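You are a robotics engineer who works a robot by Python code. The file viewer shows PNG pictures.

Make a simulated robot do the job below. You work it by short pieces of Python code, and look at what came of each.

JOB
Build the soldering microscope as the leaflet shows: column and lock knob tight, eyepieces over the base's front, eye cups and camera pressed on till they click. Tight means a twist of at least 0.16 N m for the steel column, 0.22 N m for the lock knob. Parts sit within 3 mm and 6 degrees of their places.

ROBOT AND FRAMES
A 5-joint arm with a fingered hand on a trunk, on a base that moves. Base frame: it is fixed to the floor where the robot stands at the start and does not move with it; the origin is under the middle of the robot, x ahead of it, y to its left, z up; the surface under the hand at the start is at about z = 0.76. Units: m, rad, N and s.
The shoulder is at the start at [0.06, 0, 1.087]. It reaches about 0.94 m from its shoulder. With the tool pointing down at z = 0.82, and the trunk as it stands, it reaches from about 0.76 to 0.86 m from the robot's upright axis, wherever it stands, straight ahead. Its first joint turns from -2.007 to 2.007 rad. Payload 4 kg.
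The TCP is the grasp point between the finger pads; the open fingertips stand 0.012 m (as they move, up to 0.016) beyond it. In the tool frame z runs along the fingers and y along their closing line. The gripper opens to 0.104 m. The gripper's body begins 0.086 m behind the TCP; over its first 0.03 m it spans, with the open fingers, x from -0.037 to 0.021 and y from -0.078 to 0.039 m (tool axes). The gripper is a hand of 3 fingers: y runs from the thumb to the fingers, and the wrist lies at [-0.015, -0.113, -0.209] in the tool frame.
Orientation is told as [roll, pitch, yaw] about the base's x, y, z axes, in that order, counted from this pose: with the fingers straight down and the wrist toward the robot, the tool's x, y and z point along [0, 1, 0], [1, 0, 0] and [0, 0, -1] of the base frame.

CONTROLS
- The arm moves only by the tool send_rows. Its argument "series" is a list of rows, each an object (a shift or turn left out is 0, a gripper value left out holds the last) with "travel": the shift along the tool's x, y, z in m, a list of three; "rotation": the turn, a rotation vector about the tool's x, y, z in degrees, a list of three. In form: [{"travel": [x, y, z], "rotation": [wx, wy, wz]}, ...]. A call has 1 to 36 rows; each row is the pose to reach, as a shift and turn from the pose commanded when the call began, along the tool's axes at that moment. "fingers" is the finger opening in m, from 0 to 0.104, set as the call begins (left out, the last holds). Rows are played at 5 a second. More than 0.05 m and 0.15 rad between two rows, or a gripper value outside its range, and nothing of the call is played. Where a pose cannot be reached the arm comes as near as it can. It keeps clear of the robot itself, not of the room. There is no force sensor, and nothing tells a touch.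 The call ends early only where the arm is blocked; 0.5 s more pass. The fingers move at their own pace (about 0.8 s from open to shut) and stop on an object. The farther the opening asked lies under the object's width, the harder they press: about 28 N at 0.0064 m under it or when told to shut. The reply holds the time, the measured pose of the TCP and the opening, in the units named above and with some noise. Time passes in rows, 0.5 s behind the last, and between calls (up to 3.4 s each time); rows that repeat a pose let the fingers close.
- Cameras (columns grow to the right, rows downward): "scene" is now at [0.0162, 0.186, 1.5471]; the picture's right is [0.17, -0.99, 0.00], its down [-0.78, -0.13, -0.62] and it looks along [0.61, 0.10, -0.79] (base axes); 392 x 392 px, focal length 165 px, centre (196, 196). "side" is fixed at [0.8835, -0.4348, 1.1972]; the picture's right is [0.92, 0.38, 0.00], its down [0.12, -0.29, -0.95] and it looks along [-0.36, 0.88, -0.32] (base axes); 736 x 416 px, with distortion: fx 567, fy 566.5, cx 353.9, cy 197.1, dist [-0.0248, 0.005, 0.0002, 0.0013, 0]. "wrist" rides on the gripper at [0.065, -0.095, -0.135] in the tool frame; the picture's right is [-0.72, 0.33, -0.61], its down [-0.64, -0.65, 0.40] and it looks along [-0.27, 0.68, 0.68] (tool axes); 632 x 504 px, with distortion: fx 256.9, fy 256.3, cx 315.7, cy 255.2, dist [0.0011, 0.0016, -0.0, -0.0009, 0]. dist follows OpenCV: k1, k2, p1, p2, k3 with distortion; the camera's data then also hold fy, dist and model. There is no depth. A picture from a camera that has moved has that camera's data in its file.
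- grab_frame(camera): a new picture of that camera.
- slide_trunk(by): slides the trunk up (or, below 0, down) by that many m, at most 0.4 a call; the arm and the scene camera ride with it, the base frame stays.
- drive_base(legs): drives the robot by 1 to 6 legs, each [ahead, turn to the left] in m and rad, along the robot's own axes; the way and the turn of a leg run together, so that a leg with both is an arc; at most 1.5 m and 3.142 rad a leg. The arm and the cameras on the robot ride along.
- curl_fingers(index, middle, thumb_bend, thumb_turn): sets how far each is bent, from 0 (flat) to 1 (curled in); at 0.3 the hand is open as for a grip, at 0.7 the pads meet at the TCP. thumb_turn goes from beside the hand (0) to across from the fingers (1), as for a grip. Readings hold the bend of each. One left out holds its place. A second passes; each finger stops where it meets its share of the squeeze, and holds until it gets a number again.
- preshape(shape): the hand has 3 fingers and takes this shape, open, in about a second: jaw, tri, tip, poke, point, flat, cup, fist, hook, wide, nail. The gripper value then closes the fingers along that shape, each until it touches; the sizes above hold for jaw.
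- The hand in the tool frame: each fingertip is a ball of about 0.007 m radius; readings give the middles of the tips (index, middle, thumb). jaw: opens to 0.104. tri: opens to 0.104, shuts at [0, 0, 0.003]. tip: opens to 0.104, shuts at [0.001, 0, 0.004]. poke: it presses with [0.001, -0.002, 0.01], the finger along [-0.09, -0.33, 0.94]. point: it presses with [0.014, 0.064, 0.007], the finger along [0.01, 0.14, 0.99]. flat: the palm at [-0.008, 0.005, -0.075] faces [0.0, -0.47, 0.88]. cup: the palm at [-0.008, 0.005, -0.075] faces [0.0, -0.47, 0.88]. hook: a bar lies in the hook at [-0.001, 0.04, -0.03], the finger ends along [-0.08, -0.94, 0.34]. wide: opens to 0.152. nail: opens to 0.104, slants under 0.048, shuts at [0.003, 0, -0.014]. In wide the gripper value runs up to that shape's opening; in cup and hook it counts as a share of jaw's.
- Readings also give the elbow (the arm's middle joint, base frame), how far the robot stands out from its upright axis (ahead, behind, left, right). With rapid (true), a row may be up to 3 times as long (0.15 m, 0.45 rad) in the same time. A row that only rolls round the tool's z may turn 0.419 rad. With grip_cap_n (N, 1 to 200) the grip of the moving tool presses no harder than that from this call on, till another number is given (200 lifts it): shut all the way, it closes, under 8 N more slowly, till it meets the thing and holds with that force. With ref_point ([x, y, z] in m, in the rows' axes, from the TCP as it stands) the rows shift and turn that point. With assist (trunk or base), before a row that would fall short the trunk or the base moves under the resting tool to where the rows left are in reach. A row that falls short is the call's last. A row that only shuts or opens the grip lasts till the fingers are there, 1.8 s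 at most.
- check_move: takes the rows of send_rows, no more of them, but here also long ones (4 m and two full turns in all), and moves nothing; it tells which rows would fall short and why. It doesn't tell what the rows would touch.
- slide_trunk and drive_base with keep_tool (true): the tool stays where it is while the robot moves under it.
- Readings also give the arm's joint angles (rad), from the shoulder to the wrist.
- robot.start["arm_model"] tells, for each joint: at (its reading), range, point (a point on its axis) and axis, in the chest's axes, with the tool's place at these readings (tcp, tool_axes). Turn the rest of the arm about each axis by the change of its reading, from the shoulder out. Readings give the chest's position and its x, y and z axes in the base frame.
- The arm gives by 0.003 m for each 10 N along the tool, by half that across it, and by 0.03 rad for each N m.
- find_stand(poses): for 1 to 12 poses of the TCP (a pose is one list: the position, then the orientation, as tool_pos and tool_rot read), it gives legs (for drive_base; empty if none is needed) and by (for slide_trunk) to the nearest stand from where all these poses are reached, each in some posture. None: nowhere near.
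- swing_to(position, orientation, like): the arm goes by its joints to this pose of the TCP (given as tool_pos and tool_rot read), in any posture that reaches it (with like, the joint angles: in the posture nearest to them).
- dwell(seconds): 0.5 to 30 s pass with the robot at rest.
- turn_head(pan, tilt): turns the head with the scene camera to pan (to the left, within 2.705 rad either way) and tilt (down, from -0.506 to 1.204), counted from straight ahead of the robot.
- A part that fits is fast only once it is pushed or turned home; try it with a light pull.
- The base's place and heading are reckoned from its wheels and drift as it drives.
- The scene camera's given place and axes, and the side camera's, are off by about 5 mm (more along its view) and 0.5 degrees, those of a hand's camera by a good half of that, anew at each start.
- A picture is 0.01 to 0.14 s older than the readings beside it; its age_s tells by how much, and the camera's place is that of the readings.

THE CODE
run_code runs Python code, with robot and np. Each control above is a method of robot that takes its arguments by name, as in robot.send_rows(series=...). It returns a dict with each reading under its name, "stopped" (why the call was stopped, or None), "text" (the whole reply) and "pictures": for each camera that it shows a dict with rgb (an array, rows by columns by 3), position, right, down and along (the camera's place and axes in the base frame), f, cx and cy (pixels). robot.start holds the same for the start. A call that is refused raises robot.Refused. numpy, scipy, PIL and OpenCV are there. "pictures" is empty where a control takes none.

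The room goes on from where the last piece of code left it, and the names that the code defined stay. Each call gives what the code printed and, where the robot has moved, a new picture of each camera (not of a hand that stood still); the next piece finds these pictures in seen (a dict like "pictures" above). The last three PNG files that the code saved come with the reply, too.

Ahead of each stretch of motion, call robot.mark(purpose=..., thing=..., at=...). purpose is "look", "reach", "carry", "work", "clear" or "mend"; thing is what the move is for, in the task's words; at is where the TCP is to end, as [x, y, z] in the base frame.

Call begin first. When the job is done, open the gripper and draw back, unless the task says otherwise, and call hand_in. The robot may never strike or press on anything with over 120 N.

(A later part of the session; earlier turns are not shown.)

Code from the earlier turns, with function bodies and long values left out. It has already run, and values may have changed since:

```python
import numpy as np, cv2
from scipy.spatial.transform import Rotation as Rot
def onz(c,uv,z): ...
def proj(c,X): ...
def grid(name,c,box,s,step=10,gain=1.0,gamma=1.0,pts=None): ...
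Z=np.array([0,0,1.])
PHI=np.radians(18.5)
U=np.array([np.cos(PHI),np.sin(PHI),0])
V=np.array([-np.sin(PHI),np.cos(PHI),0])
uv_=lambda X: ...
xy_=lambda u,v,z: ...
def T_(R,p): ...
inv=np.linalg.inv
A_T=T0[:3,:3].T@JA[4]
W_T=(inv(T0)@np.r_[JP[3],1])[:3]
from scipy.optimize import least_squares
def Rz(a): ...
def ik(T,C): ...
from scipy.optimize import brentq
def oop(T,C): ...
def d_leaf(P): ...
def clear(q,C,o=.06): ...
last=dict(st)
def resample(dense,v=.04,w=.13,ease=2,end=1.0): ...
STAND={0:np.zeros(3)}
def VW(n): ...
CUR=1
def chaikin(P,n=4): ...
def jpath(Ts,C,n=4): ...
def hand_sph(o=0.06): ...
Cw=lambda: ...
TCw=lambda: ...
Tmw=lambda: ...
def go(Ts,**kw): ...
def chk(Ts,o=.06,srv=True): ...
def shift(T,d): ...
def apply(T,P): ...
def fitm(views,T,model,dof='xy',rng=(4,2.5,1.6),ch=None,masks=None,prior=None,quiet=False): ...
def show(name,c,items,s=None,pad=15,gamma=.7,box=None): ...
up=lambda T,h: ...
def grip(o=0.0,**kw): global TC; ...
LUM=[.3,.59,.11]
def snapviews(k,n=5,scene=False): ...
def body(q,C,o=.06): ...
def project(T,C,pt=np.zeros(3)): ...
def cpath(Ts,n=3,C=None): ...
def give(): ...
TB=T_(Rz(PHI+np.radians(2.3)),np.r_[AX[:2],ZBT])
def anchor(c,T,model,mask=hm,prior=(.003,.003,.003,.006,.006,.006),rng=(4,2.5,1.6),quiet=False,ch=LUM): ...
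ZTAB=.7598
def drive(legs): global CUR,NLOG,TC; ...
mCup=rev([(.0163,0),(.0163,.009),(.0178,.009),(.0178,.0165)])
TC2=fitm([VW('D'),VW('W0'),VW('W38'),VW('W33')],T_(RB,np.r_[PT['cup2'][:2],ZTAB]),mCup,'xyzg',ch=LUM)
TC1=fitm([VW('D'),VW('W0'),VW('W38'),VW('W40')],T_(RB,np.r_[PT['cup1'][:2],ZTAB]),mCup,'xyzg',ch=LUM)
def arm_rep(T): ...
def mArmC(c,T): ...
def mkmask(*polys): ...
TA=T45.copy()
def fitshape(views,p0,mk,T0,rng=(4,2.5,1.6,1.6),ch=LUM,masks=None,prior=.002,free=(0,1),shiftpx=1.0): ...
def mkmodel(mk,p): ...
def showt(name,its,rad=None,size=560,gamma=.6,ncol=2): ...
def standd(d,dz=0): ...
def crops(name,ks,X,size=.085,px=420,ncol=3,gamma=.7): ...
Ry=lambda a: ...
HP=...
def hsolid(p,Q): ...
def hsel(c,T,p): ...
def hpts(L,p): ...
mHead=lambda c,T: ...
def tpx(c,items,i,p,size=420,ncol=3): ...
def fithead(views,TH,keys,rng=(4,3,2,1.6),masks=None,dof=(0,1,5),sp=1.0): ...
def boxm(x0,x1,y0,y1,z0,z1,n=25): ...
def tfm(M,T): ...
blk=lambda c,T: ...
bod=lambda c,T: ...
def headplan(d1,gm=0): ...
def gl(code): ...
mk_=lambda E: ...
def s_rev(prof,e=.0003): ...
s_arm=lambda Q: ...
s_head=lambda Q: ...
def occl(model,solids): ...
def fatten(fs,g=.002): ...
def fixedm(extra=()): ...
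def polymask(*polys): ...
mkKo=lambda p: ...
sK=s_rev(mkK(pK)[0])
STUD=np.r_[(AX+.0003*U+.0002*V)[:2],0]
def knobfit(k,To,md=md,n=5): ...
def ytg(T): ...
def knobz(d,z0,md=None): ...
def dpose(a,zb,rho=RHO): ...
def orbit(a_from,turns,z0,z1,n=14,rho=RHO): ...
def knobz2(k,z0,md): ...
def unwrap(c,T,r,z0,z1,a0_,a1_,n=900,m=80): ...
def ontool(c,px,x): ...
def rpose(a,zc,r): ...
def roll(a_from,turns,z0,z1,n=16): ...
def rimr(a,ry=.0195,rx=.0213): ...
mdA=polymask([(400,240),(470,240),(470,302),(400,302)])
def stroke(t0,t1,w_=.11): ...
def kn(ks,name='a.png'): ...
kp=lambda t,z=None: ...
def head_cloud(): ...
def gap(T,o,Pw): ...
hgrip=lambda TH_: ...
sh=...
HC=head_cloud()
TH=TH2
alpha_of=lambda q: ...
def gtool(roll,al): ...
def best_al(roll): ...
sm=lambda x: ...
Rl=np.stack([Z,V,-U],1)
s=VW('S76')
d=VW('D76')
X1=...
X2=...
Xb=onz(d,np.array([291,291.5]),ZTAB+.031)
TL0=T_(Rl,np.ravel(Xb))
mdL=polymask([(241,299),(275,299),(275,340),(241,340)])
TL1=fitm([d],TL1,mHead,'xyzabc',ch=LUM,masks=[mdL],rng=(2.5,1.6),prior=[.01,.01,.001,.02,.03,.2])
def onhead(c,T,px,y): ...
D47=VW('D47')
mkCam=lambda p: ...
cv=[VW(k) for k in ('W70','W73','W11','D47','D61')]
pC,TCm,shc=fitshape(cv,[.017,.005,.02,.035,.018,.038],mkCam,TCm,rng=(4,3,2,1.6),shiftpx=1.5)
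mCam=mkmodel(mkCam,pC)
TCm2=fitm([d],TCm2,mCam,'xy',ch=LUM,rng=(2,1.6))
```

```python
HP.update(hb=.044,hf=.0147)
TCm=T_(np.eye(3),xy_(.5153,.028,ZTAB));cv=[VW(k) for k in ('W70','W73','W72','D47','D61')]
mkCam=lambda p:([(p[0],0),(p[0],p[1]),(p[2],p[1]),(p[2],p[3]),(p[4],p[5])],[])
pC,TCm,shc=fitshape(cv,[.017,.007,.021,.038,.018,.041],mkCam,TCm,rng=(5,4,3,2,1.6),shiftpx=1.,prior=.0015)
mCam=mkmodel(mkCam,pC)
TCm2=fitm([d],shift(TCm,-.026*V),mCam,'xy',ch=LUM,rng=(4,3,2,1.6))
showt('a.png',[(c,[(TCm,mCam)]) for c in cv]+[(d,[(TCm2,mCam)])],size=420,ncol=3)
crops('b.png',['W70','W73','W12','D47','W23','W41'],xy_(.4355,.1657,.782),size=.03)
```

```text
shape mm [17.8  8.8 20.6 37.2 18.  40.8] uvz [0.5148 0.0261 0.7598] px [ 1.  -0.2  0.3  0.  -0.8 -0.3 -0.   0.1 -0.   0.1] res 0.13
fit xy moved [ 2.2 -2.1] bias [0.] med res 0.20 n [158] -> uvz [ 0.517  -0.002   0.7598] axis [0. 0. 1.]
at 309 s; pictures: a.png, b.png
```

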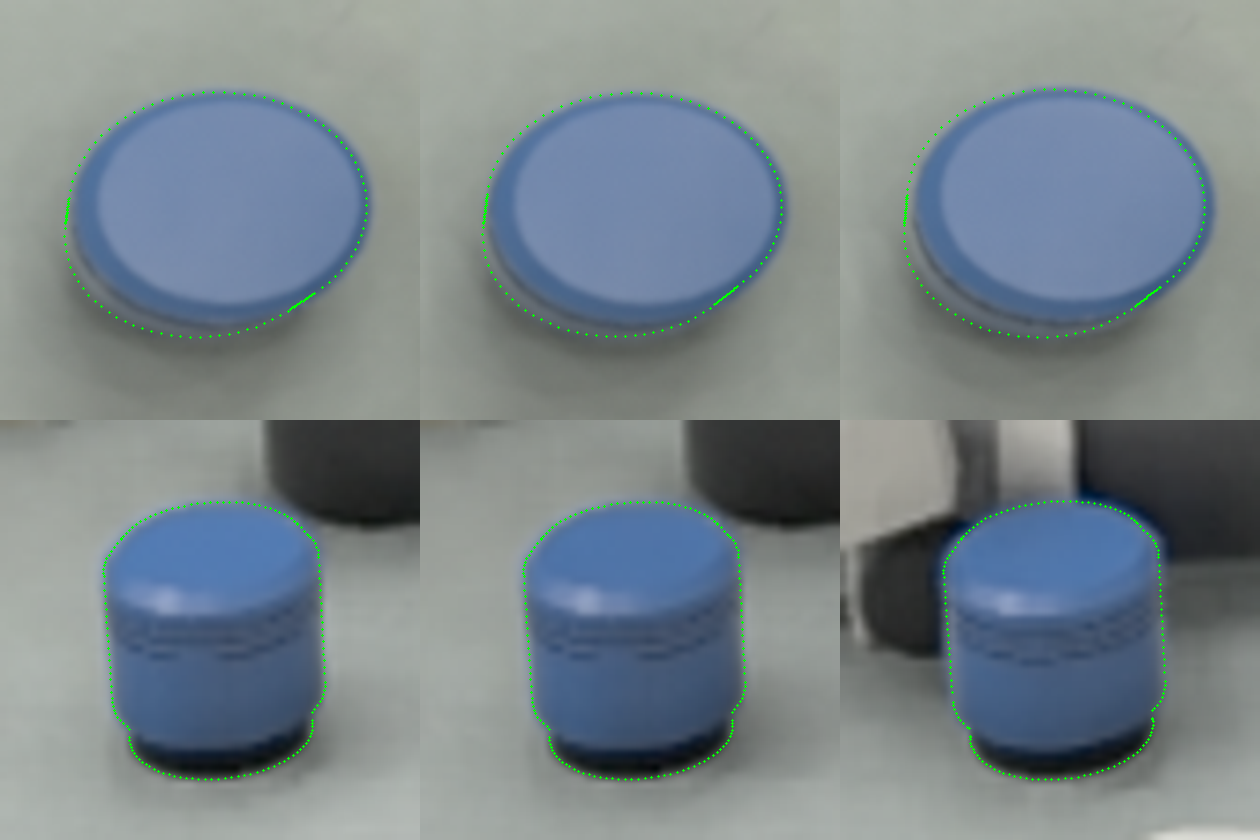

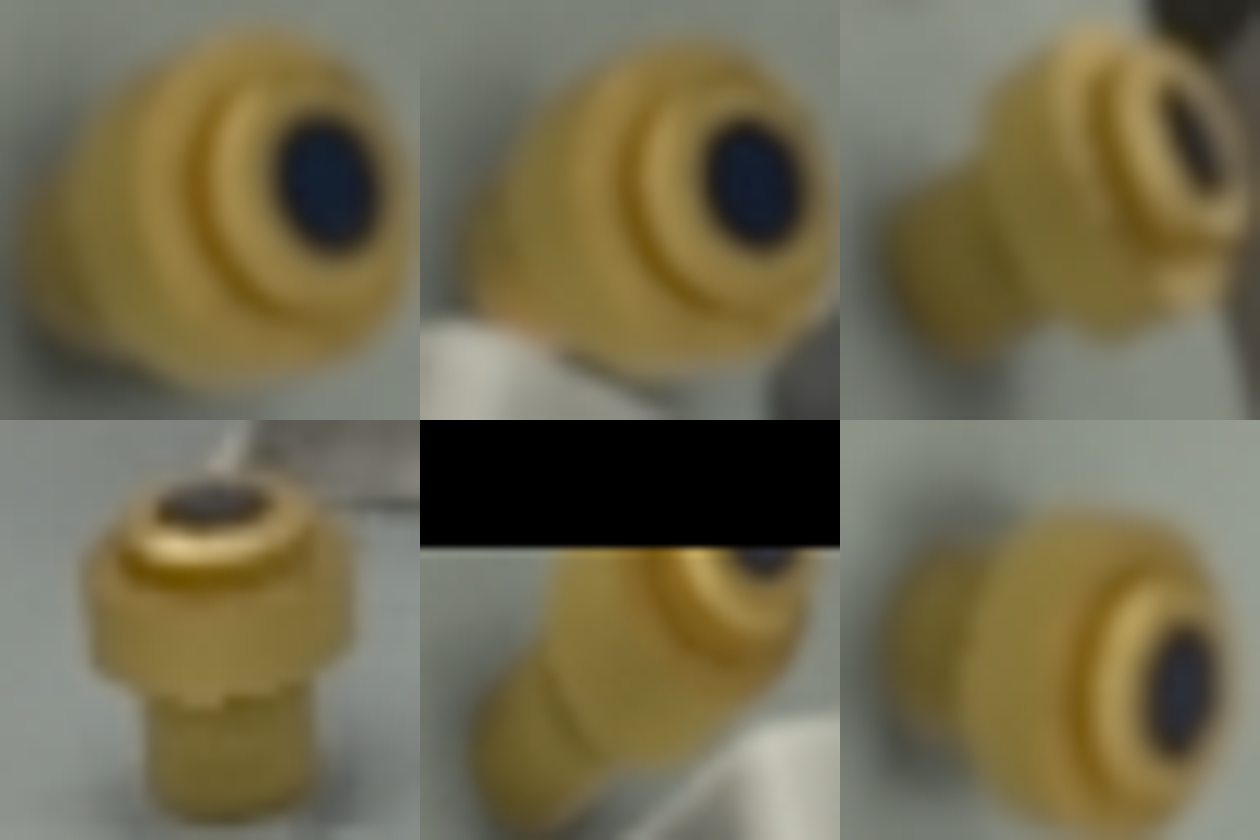

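```python
TCm=TCm2
TA=fitm([VW('D70')],TA,mArmC,'xzbc',ch=LUM,masks=[mdA],rng=(2.5,1.6),prior=[.001,.001,.01,.005]);arm_rep(TA)
RING=apply(TA,[.105,0,.02]);print(np.round(uv_(RING),4))
THF=T_(Rz(PHI+np.radians(182.0)),np.r_[RING[:2],RING[2]-HP['hb']])
def Gtool(zh,xh,beta=0,phi=0,off=(0,-.001,.0035)):
    """tool pose in the head frame: thumb tip line at height zh, depth xh"""
    R=np.stack([[0,0,1],[0,1,0],[-1,0,0]],1).astype(float)
    R=Rz(phi)@Ry(-beta)@R;return T_(R,np.array([xh,0,zh])-R@np.array(off))
G3=Gtool(.049,-.005);print(np.round(G3,3),np.linalg.det(G3[:3,:3]))
for b_ in (0,.1,-.1):
    Tf=THF@Gtool(.049,-.005,b_);d2=brentq(lambda d_:oop(Tf,standd(d_)),-.5,.2)
    for dz in (0,-.1):
        C=standd(d2,dz);q,e=ik(Tf,C);P,r=body(q,C,.06);print(b_,dz,'back %.3f'%d2,np.round(q,2),'wrist',np.round(uv_(apply(Tf,W_T)),3),'low',round((P[:,2]-r).min(),3),np.round(uv_(Tf[:3,2]),2))
```

```text
fit xzbc moved [ 0.5  0.1  6.1 -0.9] bias [0.] med res 0.18 n [208] -> uvz [ 0.7377 -0.1383  0.8598] axis [0.008 0.007 1.   ]
bore vs axis [  0.3   0.3 -43.3] yaw 181.7 eye vs rod [ -0.2  -0.2 -19.7]
[ 0.6329 -0.1413  0.8806]
[[ 0.     0.    -1.    -0.002]
 [ 0.     1.     0.     0.001]
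 [ 1.     0.     0.     0.049]
 [ 0.     0.     0.     1.   ]] 1.0
0 0 back -0.163 [ 1.41  1.59  1.67 -1.69  1.57] wrist [ 0.421 -0.036  0.87 ] low 0.829 [1.   0.03 0.  ]
0 -0.1 back -0.163 [ 1.41  1.3   1.96 -1.69  1.57] wrist [ 0.421 -0.036  0.87 ] low 0.829 [1.   0.03 0.  ]
0.1 0 back -0.162 [ 1.41  1.53  1.74 -1.62  1.51] wrist [ 0.421 -0.036  0.892] low 0.846 [ 0.99  0.03 -0.1 ]
0.1 -0.1 back -0.162 [ 1.41  1.23  2.01 -1.6   1.51] wrist [ 0.421 -0.036  0.892] low 0.846 [ 0.99  0.03 -0.1 ]
-0.1 0 back -0.160 [ 1.41  1.65  1.59 -1.76  1.63] wrist [ 0.424 -0.036  0.849] low 0.807 [0.99 0.03 0.1 ]
-0.1 -0.1 back -0.160 [ 1.41  1.36  1.9  -1.77  1.63] wrist [ 0.424 -0.036  0.849] low 0.807 [0.99 0.03 0.1 ]
at 309 s; pictures: none, as the robot has not moved
```

```python
robot.mark(purpose='mend',thing='head',at=apply(TL1,[0,0,.024]).tolist())
drive([[-.095,0]])
w,d=snapviews(77,scene=True)
TKF=T_(np.eye(3),STUD+[0,0,.9053])
mF=fixedm([(TKF,fatten(sK))]);hmC=mkmask([(285,285),(330,235),(385,195),(632,200),(632,504),(540,504),(420,325),(350,345),(300,325)])
cw,E=anchor(w,TB,mF,mask=hmC,prior=(.008,.008,.003,.006,.006,.015),rng=(7,5,3.5,2.5,1.6))
p_=Tmw()[:3,3];print('hand shift',np.round(1000*uv_(apply(E,p_)-p_),1),'base shift',np.round(1000*uv_(apply(E,TB[:3,3])-TB[:3,3]),1),'rot',np.round(1000*uv_(Rot.from_matrix(E[:3,:3]).as_rotvec()),1))
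show('a.png',cw,[(TB,mF),(TCm,mCam),(TC1,mCup),(TL1,mHead)],box=(0,150,420,504),s=3)
```

```text
t 310.7 stopped None | meas uvz [ 0.6402 -0.1733  1.0299] rpy [-14.2   6.7 -18.2] open 0.0 bend [0.72, 0.71, 0.71, 1.0] q [ 1.44   0.653  1.874  0.037 -0.464] chest [0.105, 0.192, 1.2699]
[0.1078, 0.1882, 1.074]
fit xyzabc moved [-2.3  2.2 -0.5 -3.7 -1.8  1. ] bias [-0.] med res 0.20 n [474] -> uvz [ 0.6722 -0.1273  1.0386] axis [-0.002  0.004  1.   ]
hand shift [ 2.2 -2.1  0.5] base shift [ 1.8 -1.3  0.3] rot [ 3.7  1.8 -1. ]
a.png box (0, 150, 420, 504) s 3
at 311 s; pictures: scene, wrist, side, a.png
```

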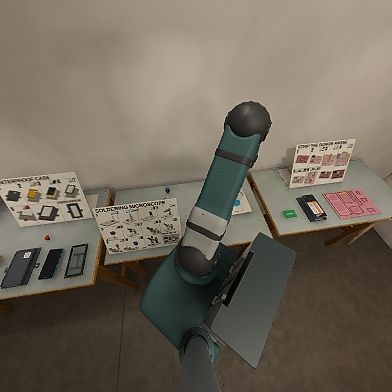

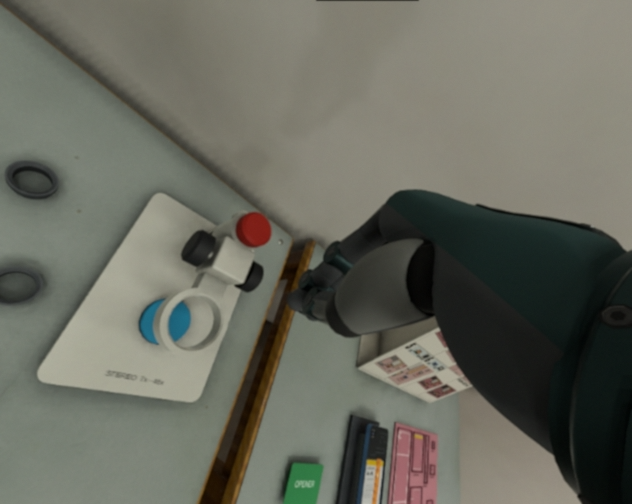

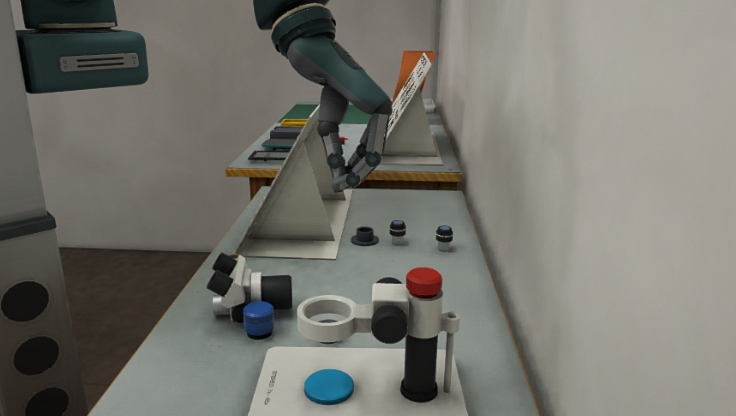

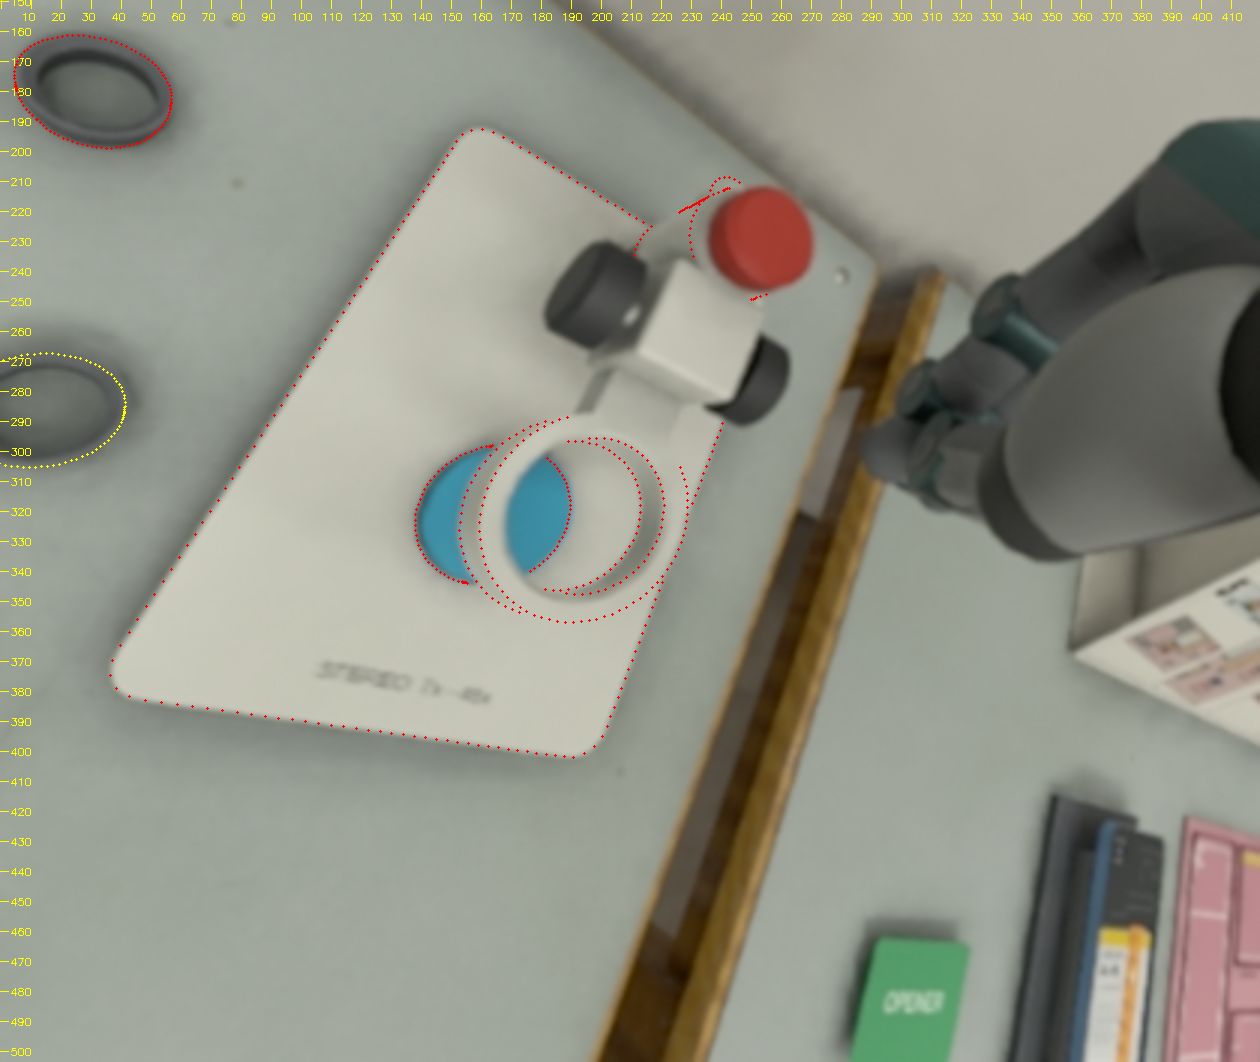

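```python
STAND[CUR][:2]+=(.002*U-.0018*V)[:2]
HAX=.0312
def lying(p,az,zh=0.):
    e=np.cos(az)*U+np.sin(az)*V;return T_(np.stack([Z,np.cross(e,Z),e],1),np.r_[p[:2],ZTAB+HAX]-zh*e)
TL1b=fitm([VW('D77')],lying(xy_(.5515,.065,0),np.radians(190.5)),mHead,'xyc',ch=LUM,masks=[mdL],rng=(3,2,1.6))
AZ0=np.arctan2(*uv_(TL1b[:3,2])[[1,0]])%(2*np.pi);print(np.degrees(AZ0))
PHI3=brentq(lambda f_:oop(THF@Gtool(.049,-.005,0,f_),Cw()),-.4,.4);G3=Gtool(.049,-.005,0,PHI3);print('phi',PHI3,np.round(ik(THF@G3,Cw())[0],2))
F_=xy_(.615,.115,0);AZ1=brentq(lambda a_:oop(lying(F_,a_,.049)@G3,Cw()),.8,2.);TL2=lying(F_,AZ1,.049);print(np.degrees(AZ1),np.round(ytg(TL2@G3),2),np.round(ik(TL2@G3,Cw())[0],2),np.round(clear(ik(TL2@G3,Cw())[0],Cw(),.075),3))
GA=np.arcsin(A_T[1])
def G1f(dy=0.,dz=0.,zh=.026):
    for sg in (1,-1):
        T=Gtool(zh,0,0,sg*GA)
        if abs((T[:3,:3]@A_T)[0]+1)<1e-3: return T@T_(np.eye(3),[0,dy,-.003+dz])
G1=G1f(-.002)
print('tips in head',np.round(1000*apply(G1,np.array([[.006,.038,.004],[-.011,.038,.004],[0,-.038,.003]])),1).tolist(),np.round(ik(TL1b@G1,Cw())[0],2),oop(TL1b@G1,Cw()))
def head_cloud2():
    A=np.linspace(0,2*np.pi,30,endpoint=False);P=[HC]
    P+=[np.array([[r_*np.cos(a),r_*np.sin(a),z] for a in A for r_,z in ((.025,0),(.025,.011),(.025,.022),(.025,.033),(.03,.044),(.03,.051),(.03,.0587))])]
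    P+=[np.array([[HP['xp']+.015*np.cos(a),.015*np.sin(a),z] for a in A for z in (.1,.1155)])]
    P+=[np.array([[-.011+.014*np.cos(a),y,.073+.014*np.sin(a)] for a in A for y in (-.038,.038)])]
    ed=np.array([(13,99),(43,77.5),(37,68.5),(23,65),(12.5,66),(5.3,89.6),(13,99)])/1000
    P+=[np.array([[*(ed[i]+(ed[i+1]-ed[i])*t)[:1],y,(ed[i]+(ed[i+1]-ed[i])*t)[1]] for i in range(6) for t in np.linspace(0,1,7) for y in np.arange(-.048,.0481,.006)])]
    P+=[np.array([[x,y,z] for x in (-.031,.027) for y in np.arange(-.027,.0271,.006) for z in (.0587,.066,.089)]+[[x,y,z] for y in (-.027,.027) for x in np.arange(-.031,.0271,.006) for z in (.0587,.066,.089)])]
    return np.vstack(P)
HC2=head_cloud2()
OBST=dict(cam=(TCm[:3,3],.0207,.041),gold=(xy_(.4355,.1657,0),.018,.043),c1=(TC1[:3,3],.018,.017),c2=(TC2[:3,3],.018,.017))
def obgap(P,r=0):
    return {k:int(1000*(np.hypot(np.maximum(0,np.linalg.norm(P[:,:2]-c[:2],axis=1)-R_),np.maximum(0,P[:,2]-ZTAB-h))-r).min()) for k,(c,R_,h) in OBST.items()}
Pa=apply(TL1b,[0,0,.026]);Pb=apply(TL2,[0,0,.026])
ctrl=[np.r_[Pa[:2],AZ0],np.r_[(Pa+.012*U+.02*V)[:2],AZ0-.05],np.r_[(Pa+.06*U+.035*V)[:2],AZ0-.6],np.r_[Pb[:2],AZ1]]
SLD=[lying(x,x[2],.026) for x in chaikin(ctrl,3)]
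for T in SLD[::4]+[SLD[-1]]:
    P,r=hand_sph(.05);Q=apply(T@G1,P);print(obgap(apply(T,HC2)),obgap(Q,r),'leaflet',np.round(d_leaf(apply(T,HC2)).min(),3),np.round((d_leaf(Q)-r).min(),3),'vmax %.3f'%(apply(T,HC2)@V).max())
```

```text
fit xyc moved [-0.2  0.6  1.7] bias [0.] med res 0.18 n [191] -> uvz [0.5513 0.0656 0.791 ] axis [-0.983 -0.184  0.   ]
190.59476971664972
phi -0.11561397722456153 [ 1.52  1.59  1.71 -1.73  1.57]
76.41223719757835 [-0.24  0.   -0.12] [ 1.03  1.26  2.11 -0.99  0.  ] [0.021 0.202]
tips in head [[-20.3, 31.1, 32.0], [-20.3, 31.1, 15.0], [26.3, -29.0, 26.0]] [ 1.08  1.11  2.05 -0.02 -2.04] 0.0012799195168206167
{'cam': 3, 'gold': 53, 'c1': 59, 'c2': 142} {'cam': 16, 'gold': 52, 'c1': 78, 'c2': 163} leaflet 0.153 0.104 vmax 0.101
{'cam': 3, 'gold': 50, 'c1': 60, 'c2': 140} {'cam': 19, 'gold': 52, 'c1': 78, 'c2': 162} leaflet 0.15 0.102 vmax 0.104
{'cam': 6, 'gold': 41, 'c1': 62, 'c2': 136} {'cam': 27, 'gold': 55, 'c1': 78, 'c2': 158} leaflet 0.142 0.097 vmax 0.113
{'cam': 14, 'gold': 33, 'c1': 61, 'c2': 128} {'cam': 38, 'gold': 70, 'c1': 77, 'c2': 149} leaflet 0.129 0.09 vmax 0.127
{'cam': 30, 'gold': 38, 'c1': 56, 'c2': 113} {'cam': 52, 'gold': 103, 'c1': 73, 'c2': 129} leaflet 0.108 0.088 vmax 0.150
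{'cam': 57, 'gold': 57, 'c1': 52, 'c2': 95} {'cam': 65, 'gold': 138, 'c1': 74, 'c2': 100} leaflet 0.104 0.091 vmax 0.179
{'cam': 72, 'gold': 75, 'c1': 55, 'c2': 75} {'cam': 77, 'gold': 136, 'c1': 75, 'c2': 58} leaflet 0.113 0.077 vmax 0.193
{'cam': 74, 'gold': 112, 'c1': 53, 'c2': 73} {'cam': 90, 'gold': 137, 'c1': 61, 'c2': 36} leaflet 0.125 0.096 vmax 0.189
{'cam': 77, 'gold': 120, 'c1': 51, 'c2': 73} {'cam': 93, 'gold': 139, 'c1': 56, 'c2': 34} leaflet 0.133 0.105 vmax 0.191
at 311 s; pictures: none, as the robot has not moved
```

```python
F_=xy_(.62,.108,0);AZ1=brentq(lambda a_:oop(lying(F_,a_,.049)@G3,Cw()),.8,2.);TL2=lying(F_,AZ1,.049)
Tg=project(TL1b@G1,Cw());back_=lambda T,h:T@T_(np.eye(3),[0,0,-h])
Th=project(up(back_(Tg,.035),.012),Cw());A0=TCw()
dense=jpath([A0,project(up(Th,.12),Cw()),Th],Cw());path=resample(dense,v=.04,w=.14,ease=2);chk(path,.062)
print([round(1000*gap(T,.062,apply(TL1b,HC2))) for T in path],[round(1000*gap(T,.062,apply(TA,np.array([[x,y,.045] for x in (0,.03,.056) for y in (-.04,0,.04)]+[[0,0,.067]])))) for T in path[:6]])
robot.mark(purpose='mend',thing='head',at=Tg[:3,3].tolist())
go(path,fingers=.062)
w,d=snapviews(78)
show('a.png',w,[(TL1b,mHead),(TCm,mCam)],box=(130,170,430,504),s=3)
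show('b.png',d,[(TL1b,mHead)],box=(195,200,335,345),s=7)
```

```text
rows 19 leaflet 0.076 wall 0.165 oop 0.0000 limit 0.32 q4min 1.88
every row is in reach
[260, 250, 236, 223, 212, 201, 184, 167, 152, 138, 126, 116, 108, 101, 90, 65, 39, 27, 21] [100, 97, 90, 83, 82, 85]
t 315.0 stopped None | meas uvz [0.5237 0.0574 0.8354] rpy [ 0.2 37.  98.6] open 0.0598 bend [0.47, 0.46, 0.48, 1.0] q [ 1.026  0.986  2.145  0.01  -1.99 ] chest [0.1049, 0.1894, 1.2713]
   cmd uvz [0.5235 0.0609 0.8365] rpy [ 0.  37.1 98.3] | cmd-want mm 0.3 mrad 0.6 | meas-cmd uvz mm [ 0.2 -3.5 -1.2] rot mrad [2.2 2.  4.5]
   world uvz [0.5217 0.081  0.8354] rpy [  0.2  37.  101. ]
a.png box (130, 170, 430, 504) s 3
b.png box (195, 200, 335, 345) s 7
at 315 s; pictures: scene, wrist, side, a.png, b.png
```

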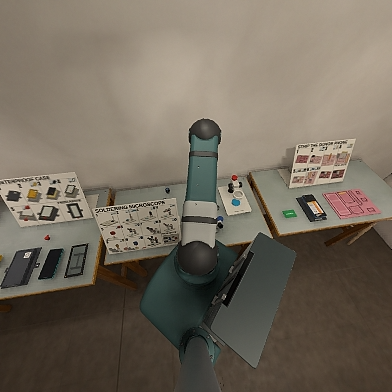

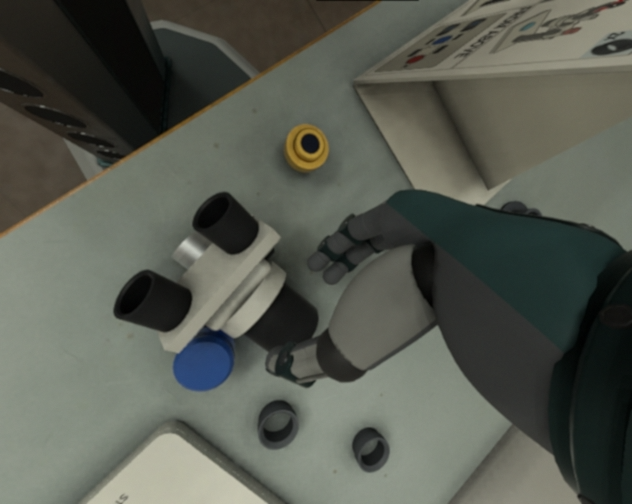

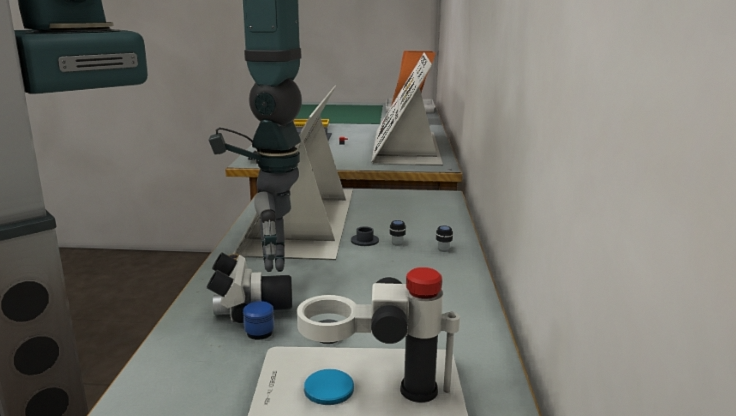

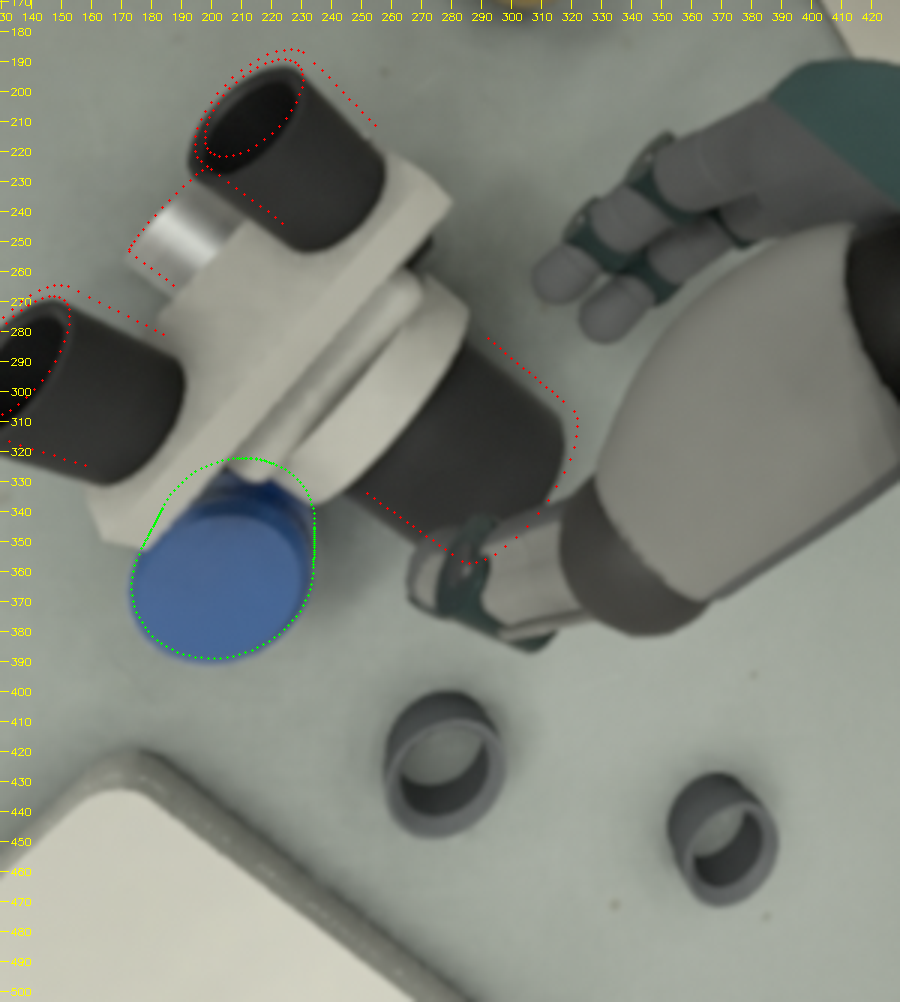

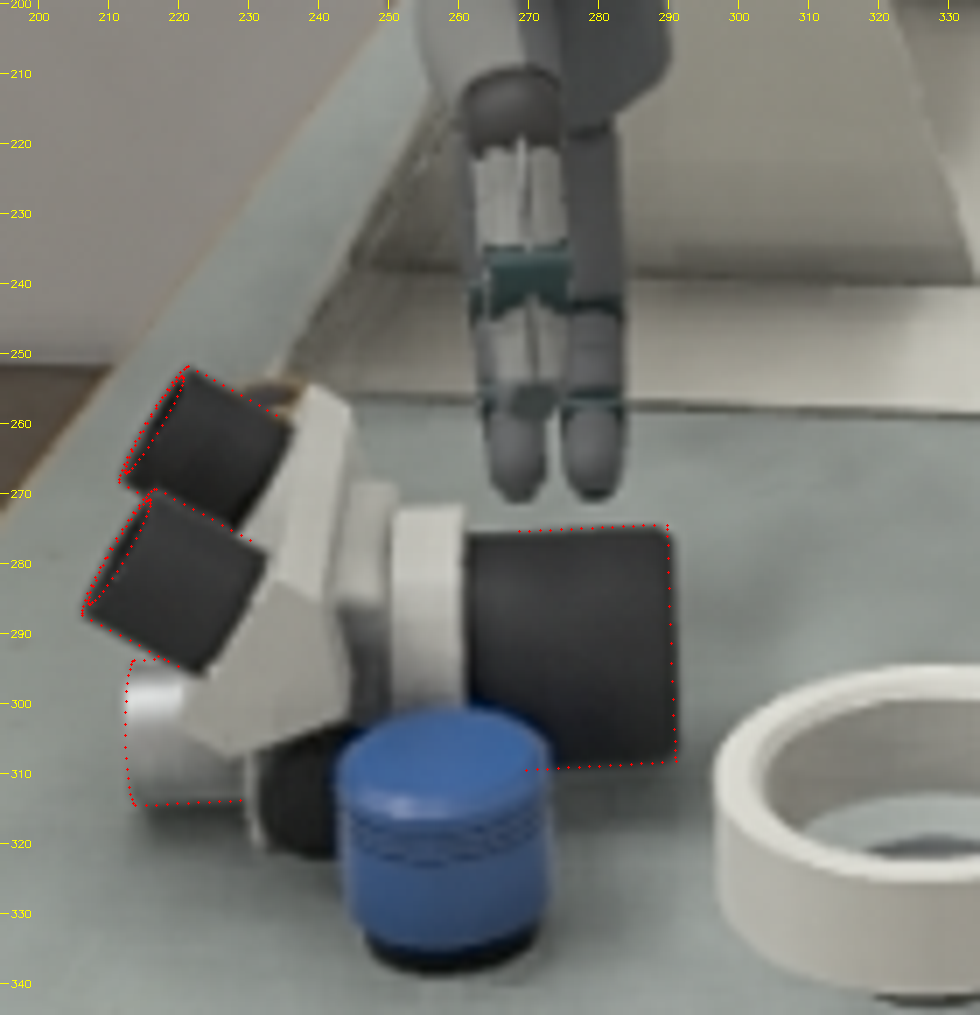

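```python
mh78=mkmask([(260,338),(330,320),(345,270),(400,230),(632,230),(632,504),(540,504),(400,360),(345,390),(305,392),(262,376)],[(170,325),(238,325),(238,395),(170,395)])
TL3=fitm([w],shift(TL1b,-.004*V),mHead,'xyzc',ch=LUM,masks=[mh78],rng=(5,3.5,2.5,1.6),prior=[.01,.01,.003,.05])
TL4=fitm([w,d],TL3,mHead,'xyzabc',ch=LUM,masks=[mh78,mdL],rng=(2.5,1.6))
print(np.degrees(np.arctan2(*uv_(TL4[:3,2])[[1,0]])),np.round(uv_(TL4[:3,0]),3))
mkG=lambda p:([(p[0],0),(p[0],p[1]),(p[2],p[1]),(p[2],p[3]),(p[4],p[3]),(p[4],p[5]),(p[6],p[7])],[])
gv=[VW(k) for k in ('W78','W70','W12','D47','D61','W41')]
pG,TG,shg=fitshape(gv,[.011,.02,.017,.036,.012,.040,.010,.042],mkG,T_(np.eye(3),xy_(.4355,.1657,ZTAB)),ch=[1,0,-1],rng=(4,3,2,1.6),shiftpx=1.2,prior=.0015)
mG=mkmodel(mkG,pG)
showt('a.png',[(c,[(TG,mG)]) for c in gv],size=420,ncol=3)
show('b.png',w,[(TL4,mHead),(TC1,mCup),(TC2,mCup)],box=(100,170,400,490),s=3)
```

```text
fit xyzc moved [ 1.5  0.2 -1.2 -5.8] bias [-0.] med res 0.19 n [164] -> uvz [0.5529 0.0618 0.7898] axis [-0.984 -0.178  0.   ]
fit xyzabc moved [ 0.1  0.4  2.4 14.2  5.4 -4.7] bias [-0.  0.] med res 0.34 n [161, 184] -> uvz [0.553  0.0623 0.7922] axis [-0.985 -0.174  0.003]
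-170.0039799325425 [ 0.005 -0.014  1.   ]
shape mm [10.3 20.6 16.8 32.8 13.2 37.   9.9 41.5] uvz [0.4347 0.1657 0.7598] px [-0.  -1.5  0.  -0.1  0.9 -1.   0.1 -0.6  0.2 -0.6  0.5  1.7] res 0.15
b.png box (100, 170, 400, 490) s 3
at 315 s; pictures: a.png, b.png
```

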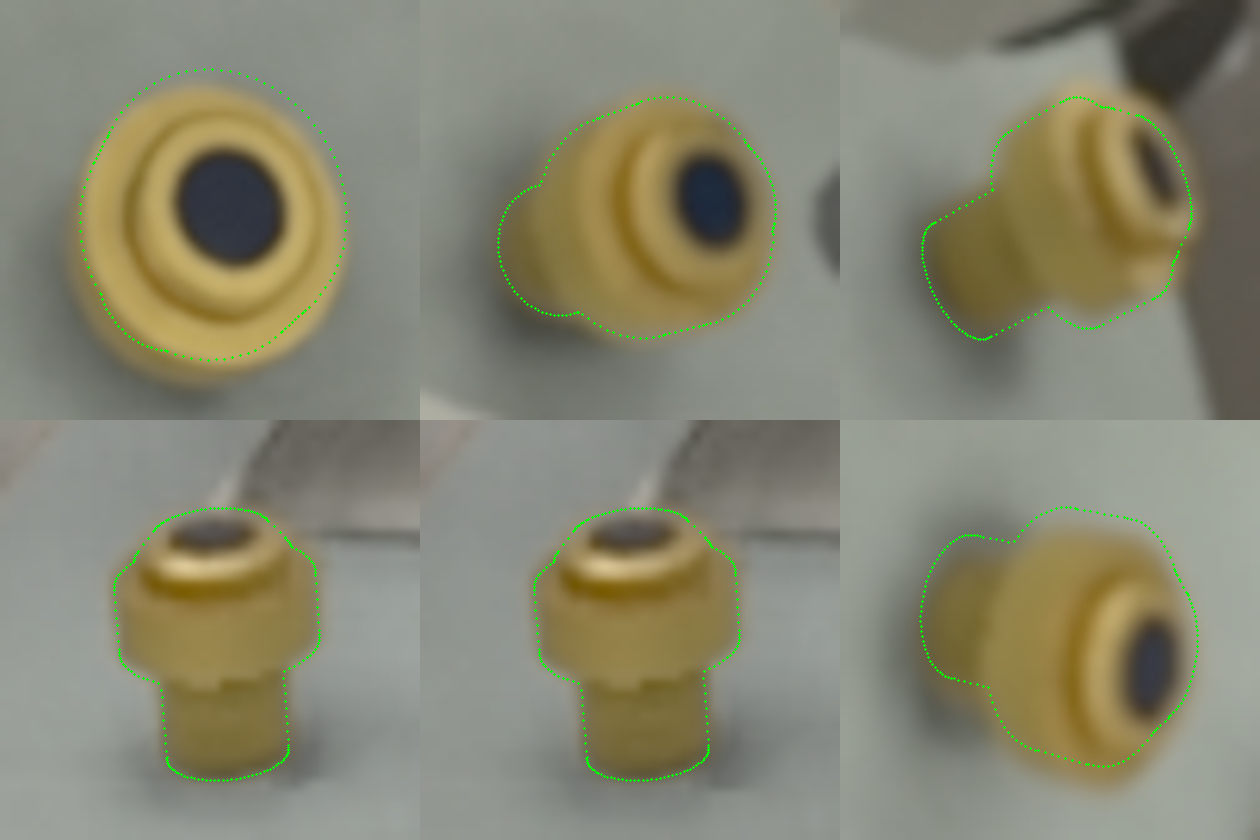

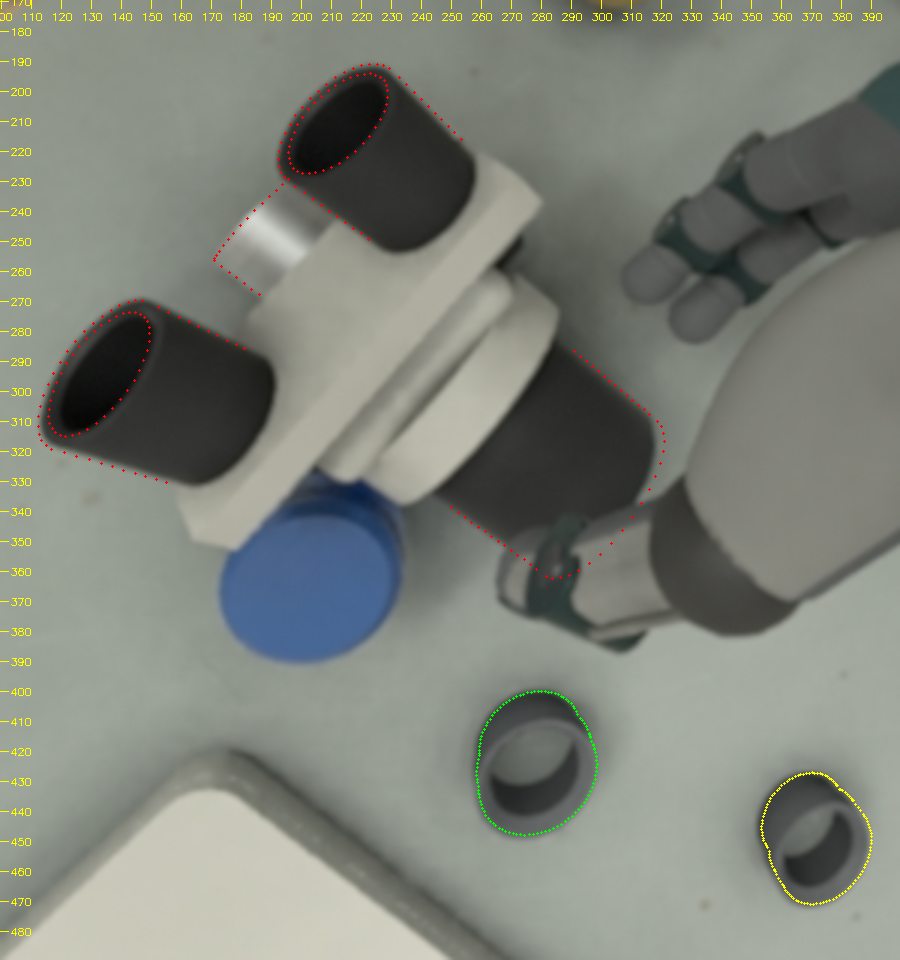

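```python
TLw=T_(lying(TL3[:3,3],np.arctan2(*uv_(TL3[:3,2])[[1,0]]))[:3,:3],TL3[:3,3])
G1=G1f(-.002,0,.025)
Tg=project(shift(TLw@G1,.001*V+.001*Z),Cw())
path=resample(cpath([TCw(),project(back_(Tg,.028),Cw()),Tg]),v=.012,ease=1)
print([round(1000*gap(T,.062,apply(TLw,HC2)),1) for T in path])
robot.mark(purpose='mend',thing='head',at=Tg[:3,3].tolist())
go(path)
tp=apply(inv(TLw)@Tmw(),np.array(last['fingertips']));print('tips in head',np.round(1000*tp,1).tolist(),np.round(1000*np.hypot(tp[:,0],tp[:,1]),1),np.round(np.degrees(np.arctan2(tp[:,0],abs(tp[:,1])))))
w,d=snapviews(79)
T79=fitm([w],TLw,mHead,'xyzc',ch=LUM,masks=[mkmask([(260,328),(330,300),(300,270),(400,180),(632,230),(632,504),(540,504),(400,360),(345,390),(305,392),(262,376)],[(150,325),(238,325),(238,420),(150,420)])],rng=(4,2.5,1.6),prior=[.01,.01,.003,.05])
tp=apply(inv(T79)@Tmw(),np.array(last['fingertips']));print('tips in head',np.round(1000*tp,1).tolist(),np.round(1000*np.hypot(tp[:,0],tp[:,1]),1),np.round(np.degrees(np.arctan2(tp[:,0],abs(tp[:,1])))))
show('a.png',w,[(T79,mHead)],box=(100,130,400,430),s=3)
```

```text
[np.float64(21.3), np.float64(16.0), np.float64(11.0), np.float64(6.8), np.float64(5.6)]
t 316.4 stopped None | meas uvz [0.5281 0.0358 0.7946] rpy [ 0.1 37.  98. ] open 0.0598 bend [0.47, 0.46, 0.48, 1.0] q [ 1.082  1.115  2.035 -0.009 -2.039] chest [0.1048, 0.1896, 1.2713]
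   cmd uvz [0.5289 0.0374 0.7968] rpy [ 0.  37.  97.9] | cmd-want mm 0.2 mrad 0.2 | meas-cmd uvz mm [-0.8 -1.6 -2.2] rot mrad [0.1 1.7 0.1]
   world uvz [0.527  0.0597 0.7946] rpy [  0.1  37.  100.3]
tips in head [[-21.4, 30.5, 32.0], [-21.2, 30.1, 14.7], [26.0, -30.6, 26.2]] [37.3 36.9 40.1] [-35. -35.  40.]
fit xyzc moved [ 0.1 -0.   0.1 -1.8] bias [-0.] med res 0.21 n [147] -> uvz [0.553  0.0618 0.7899] axis [-0.984 -0.176  0.   ]
tips in head [[-21.5, 30.5, 32.2], [-21.3, 30.2, 14.9], [25.9, -30.6, 26.3]] [37.3 36.9 40.1] [-35. -35.  40.]
a.png box (100, 130, 400, 430) s 3
at 316 s; pictures: scene, wrist, side, a.png
```

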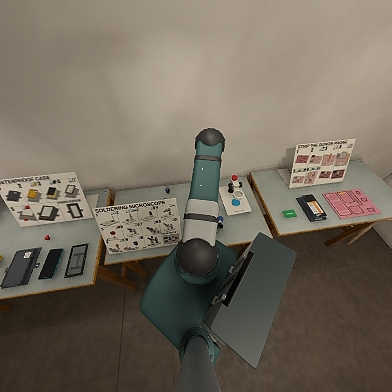

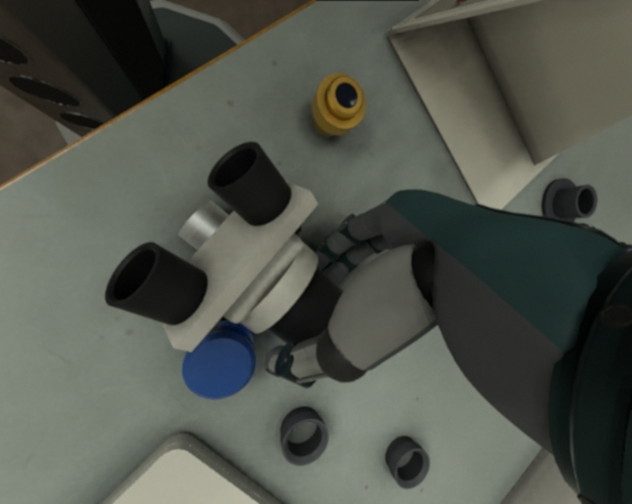

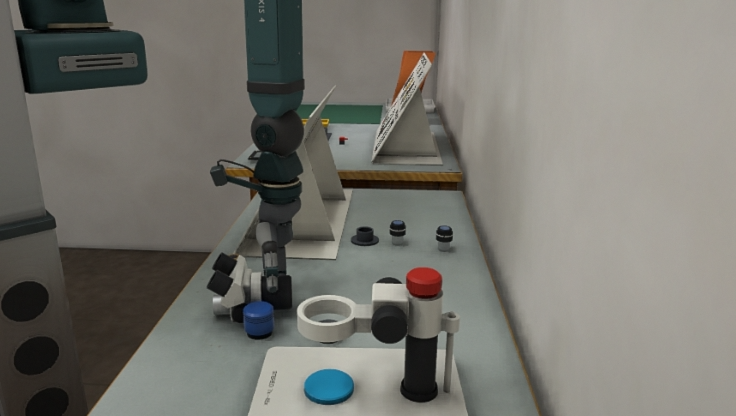

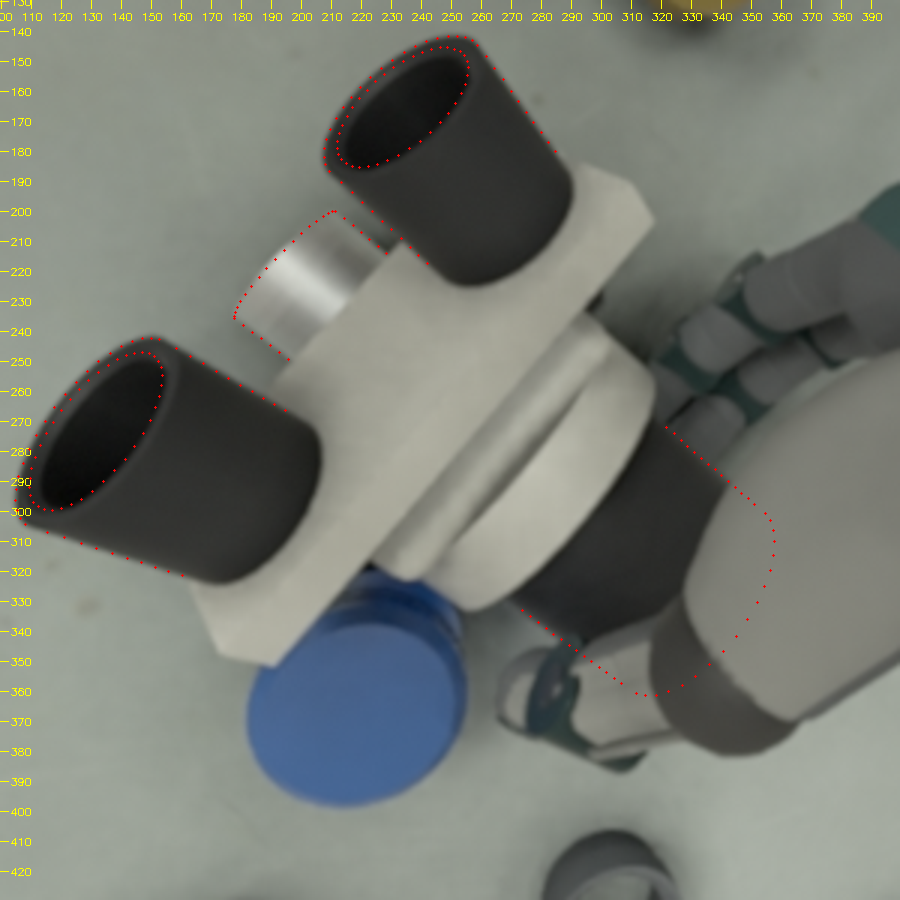

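```python
grip(0.0,grip_cap_n=20)
A0=TCw();Tl0=T_(T79[:3,:3],np.r_[T79[:2,3],ZTAB+HAX]);G1c=inv(Tl0)@A0
AZ0=np.arctan2(*uv_(Tl0[:3,2])[[1,0]])%(2*np.pi)
Pa=apply(Tl0,[0,0,.026]);Pb=apply(TL2,[0,0,.026])
ctrl=[np.r_[Pa[:2],AZ0],np.r_[(Pa+.008*U+.022*V)[:2],AZ0-.03],np.r_[(Pa+.06*U+.036*V)[:2],AZ0-.6],np.r_[Pb[:2],AZ1]]
dense=[project(up(lying(x,x[2],.026)@G1c,.001*min(1,i/3)),Cw()) for i,x in enumerate(chaikin(ctrl,4))]
path=resample(dense,v=.012,w=.12,ease=2);chk(path,.05)
if .035<last['opening']<.052:
    robot.mark(purpose='mend',thing='head',at=path[-1][:3,3].tolist())
    go(path);give()
    w,d=snapviews(80)
    To=TCw()@inv(G1c)
    show('a.png',w,[(To,mHead)],box=(90,120,400,430),s=3)
    show('b.png',d,[(To,mHead)],pad=25)
```

```text
t 317.7 stopped None | meas uvz [0.5281 0.0358 0.7951] rpy [ 0.2 37.  98.1] open 0.0444 bend [0.52, 0.52, 0.55, 1.0] q [ 1.082  1.114  2.035 -0.007 -2.039] chest [0.1049, 0.1894, 1.2713]
   tips [[0.0054, 0.0295, 0.0041], [-0.0115, 0.0305, 0.0039], [0.0003, -0.0297, 0.0031]]
rows 21 leaflet 0.082 wall 0.167 oop 0.0000 limit 0.53 q4min 1.64
every row is in reach
t 322.9 stopped None | meas uvz [0.6183 0.0546 0.799 ] rpy [ -0.   36.7 -16.4] open 0.0423 bend [0.52, 0.52, 0.55, 1.0] q [ 1.091  1.192  1.644  0.3   -0.052] chest [0.1051, 0.1896, 1.2713]
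   cmd uvz [0.62   0.0562 0.7977] rpy [ -0.   37.  -16.6] | cmd-want mm 0.2 mrad 0.3 | meas-cmd uvz mm [-1.7 -1.6  1.4] rot mrad [-2.  -5.4  3.5]
   world uvz [0.6163 0.0821 0.799 ] rpy [ -0.   36.7 -14.1]
   give: joints mrad [ 1. -6.  9. -9. -4.] rot [-2.  -5.4  3.5] tips [[0.0071, 0.0296, 0.0048], [-0.0115, 0.0305, 0.0039], [0.0003, -0.0297, 0.0031]]
a.png box (90, 120, 400, 430) s 3
b.png box (290, 207, 402, 327) s 7
at 323 s; pictures: scene, wrist, side, a.png, b.png
```

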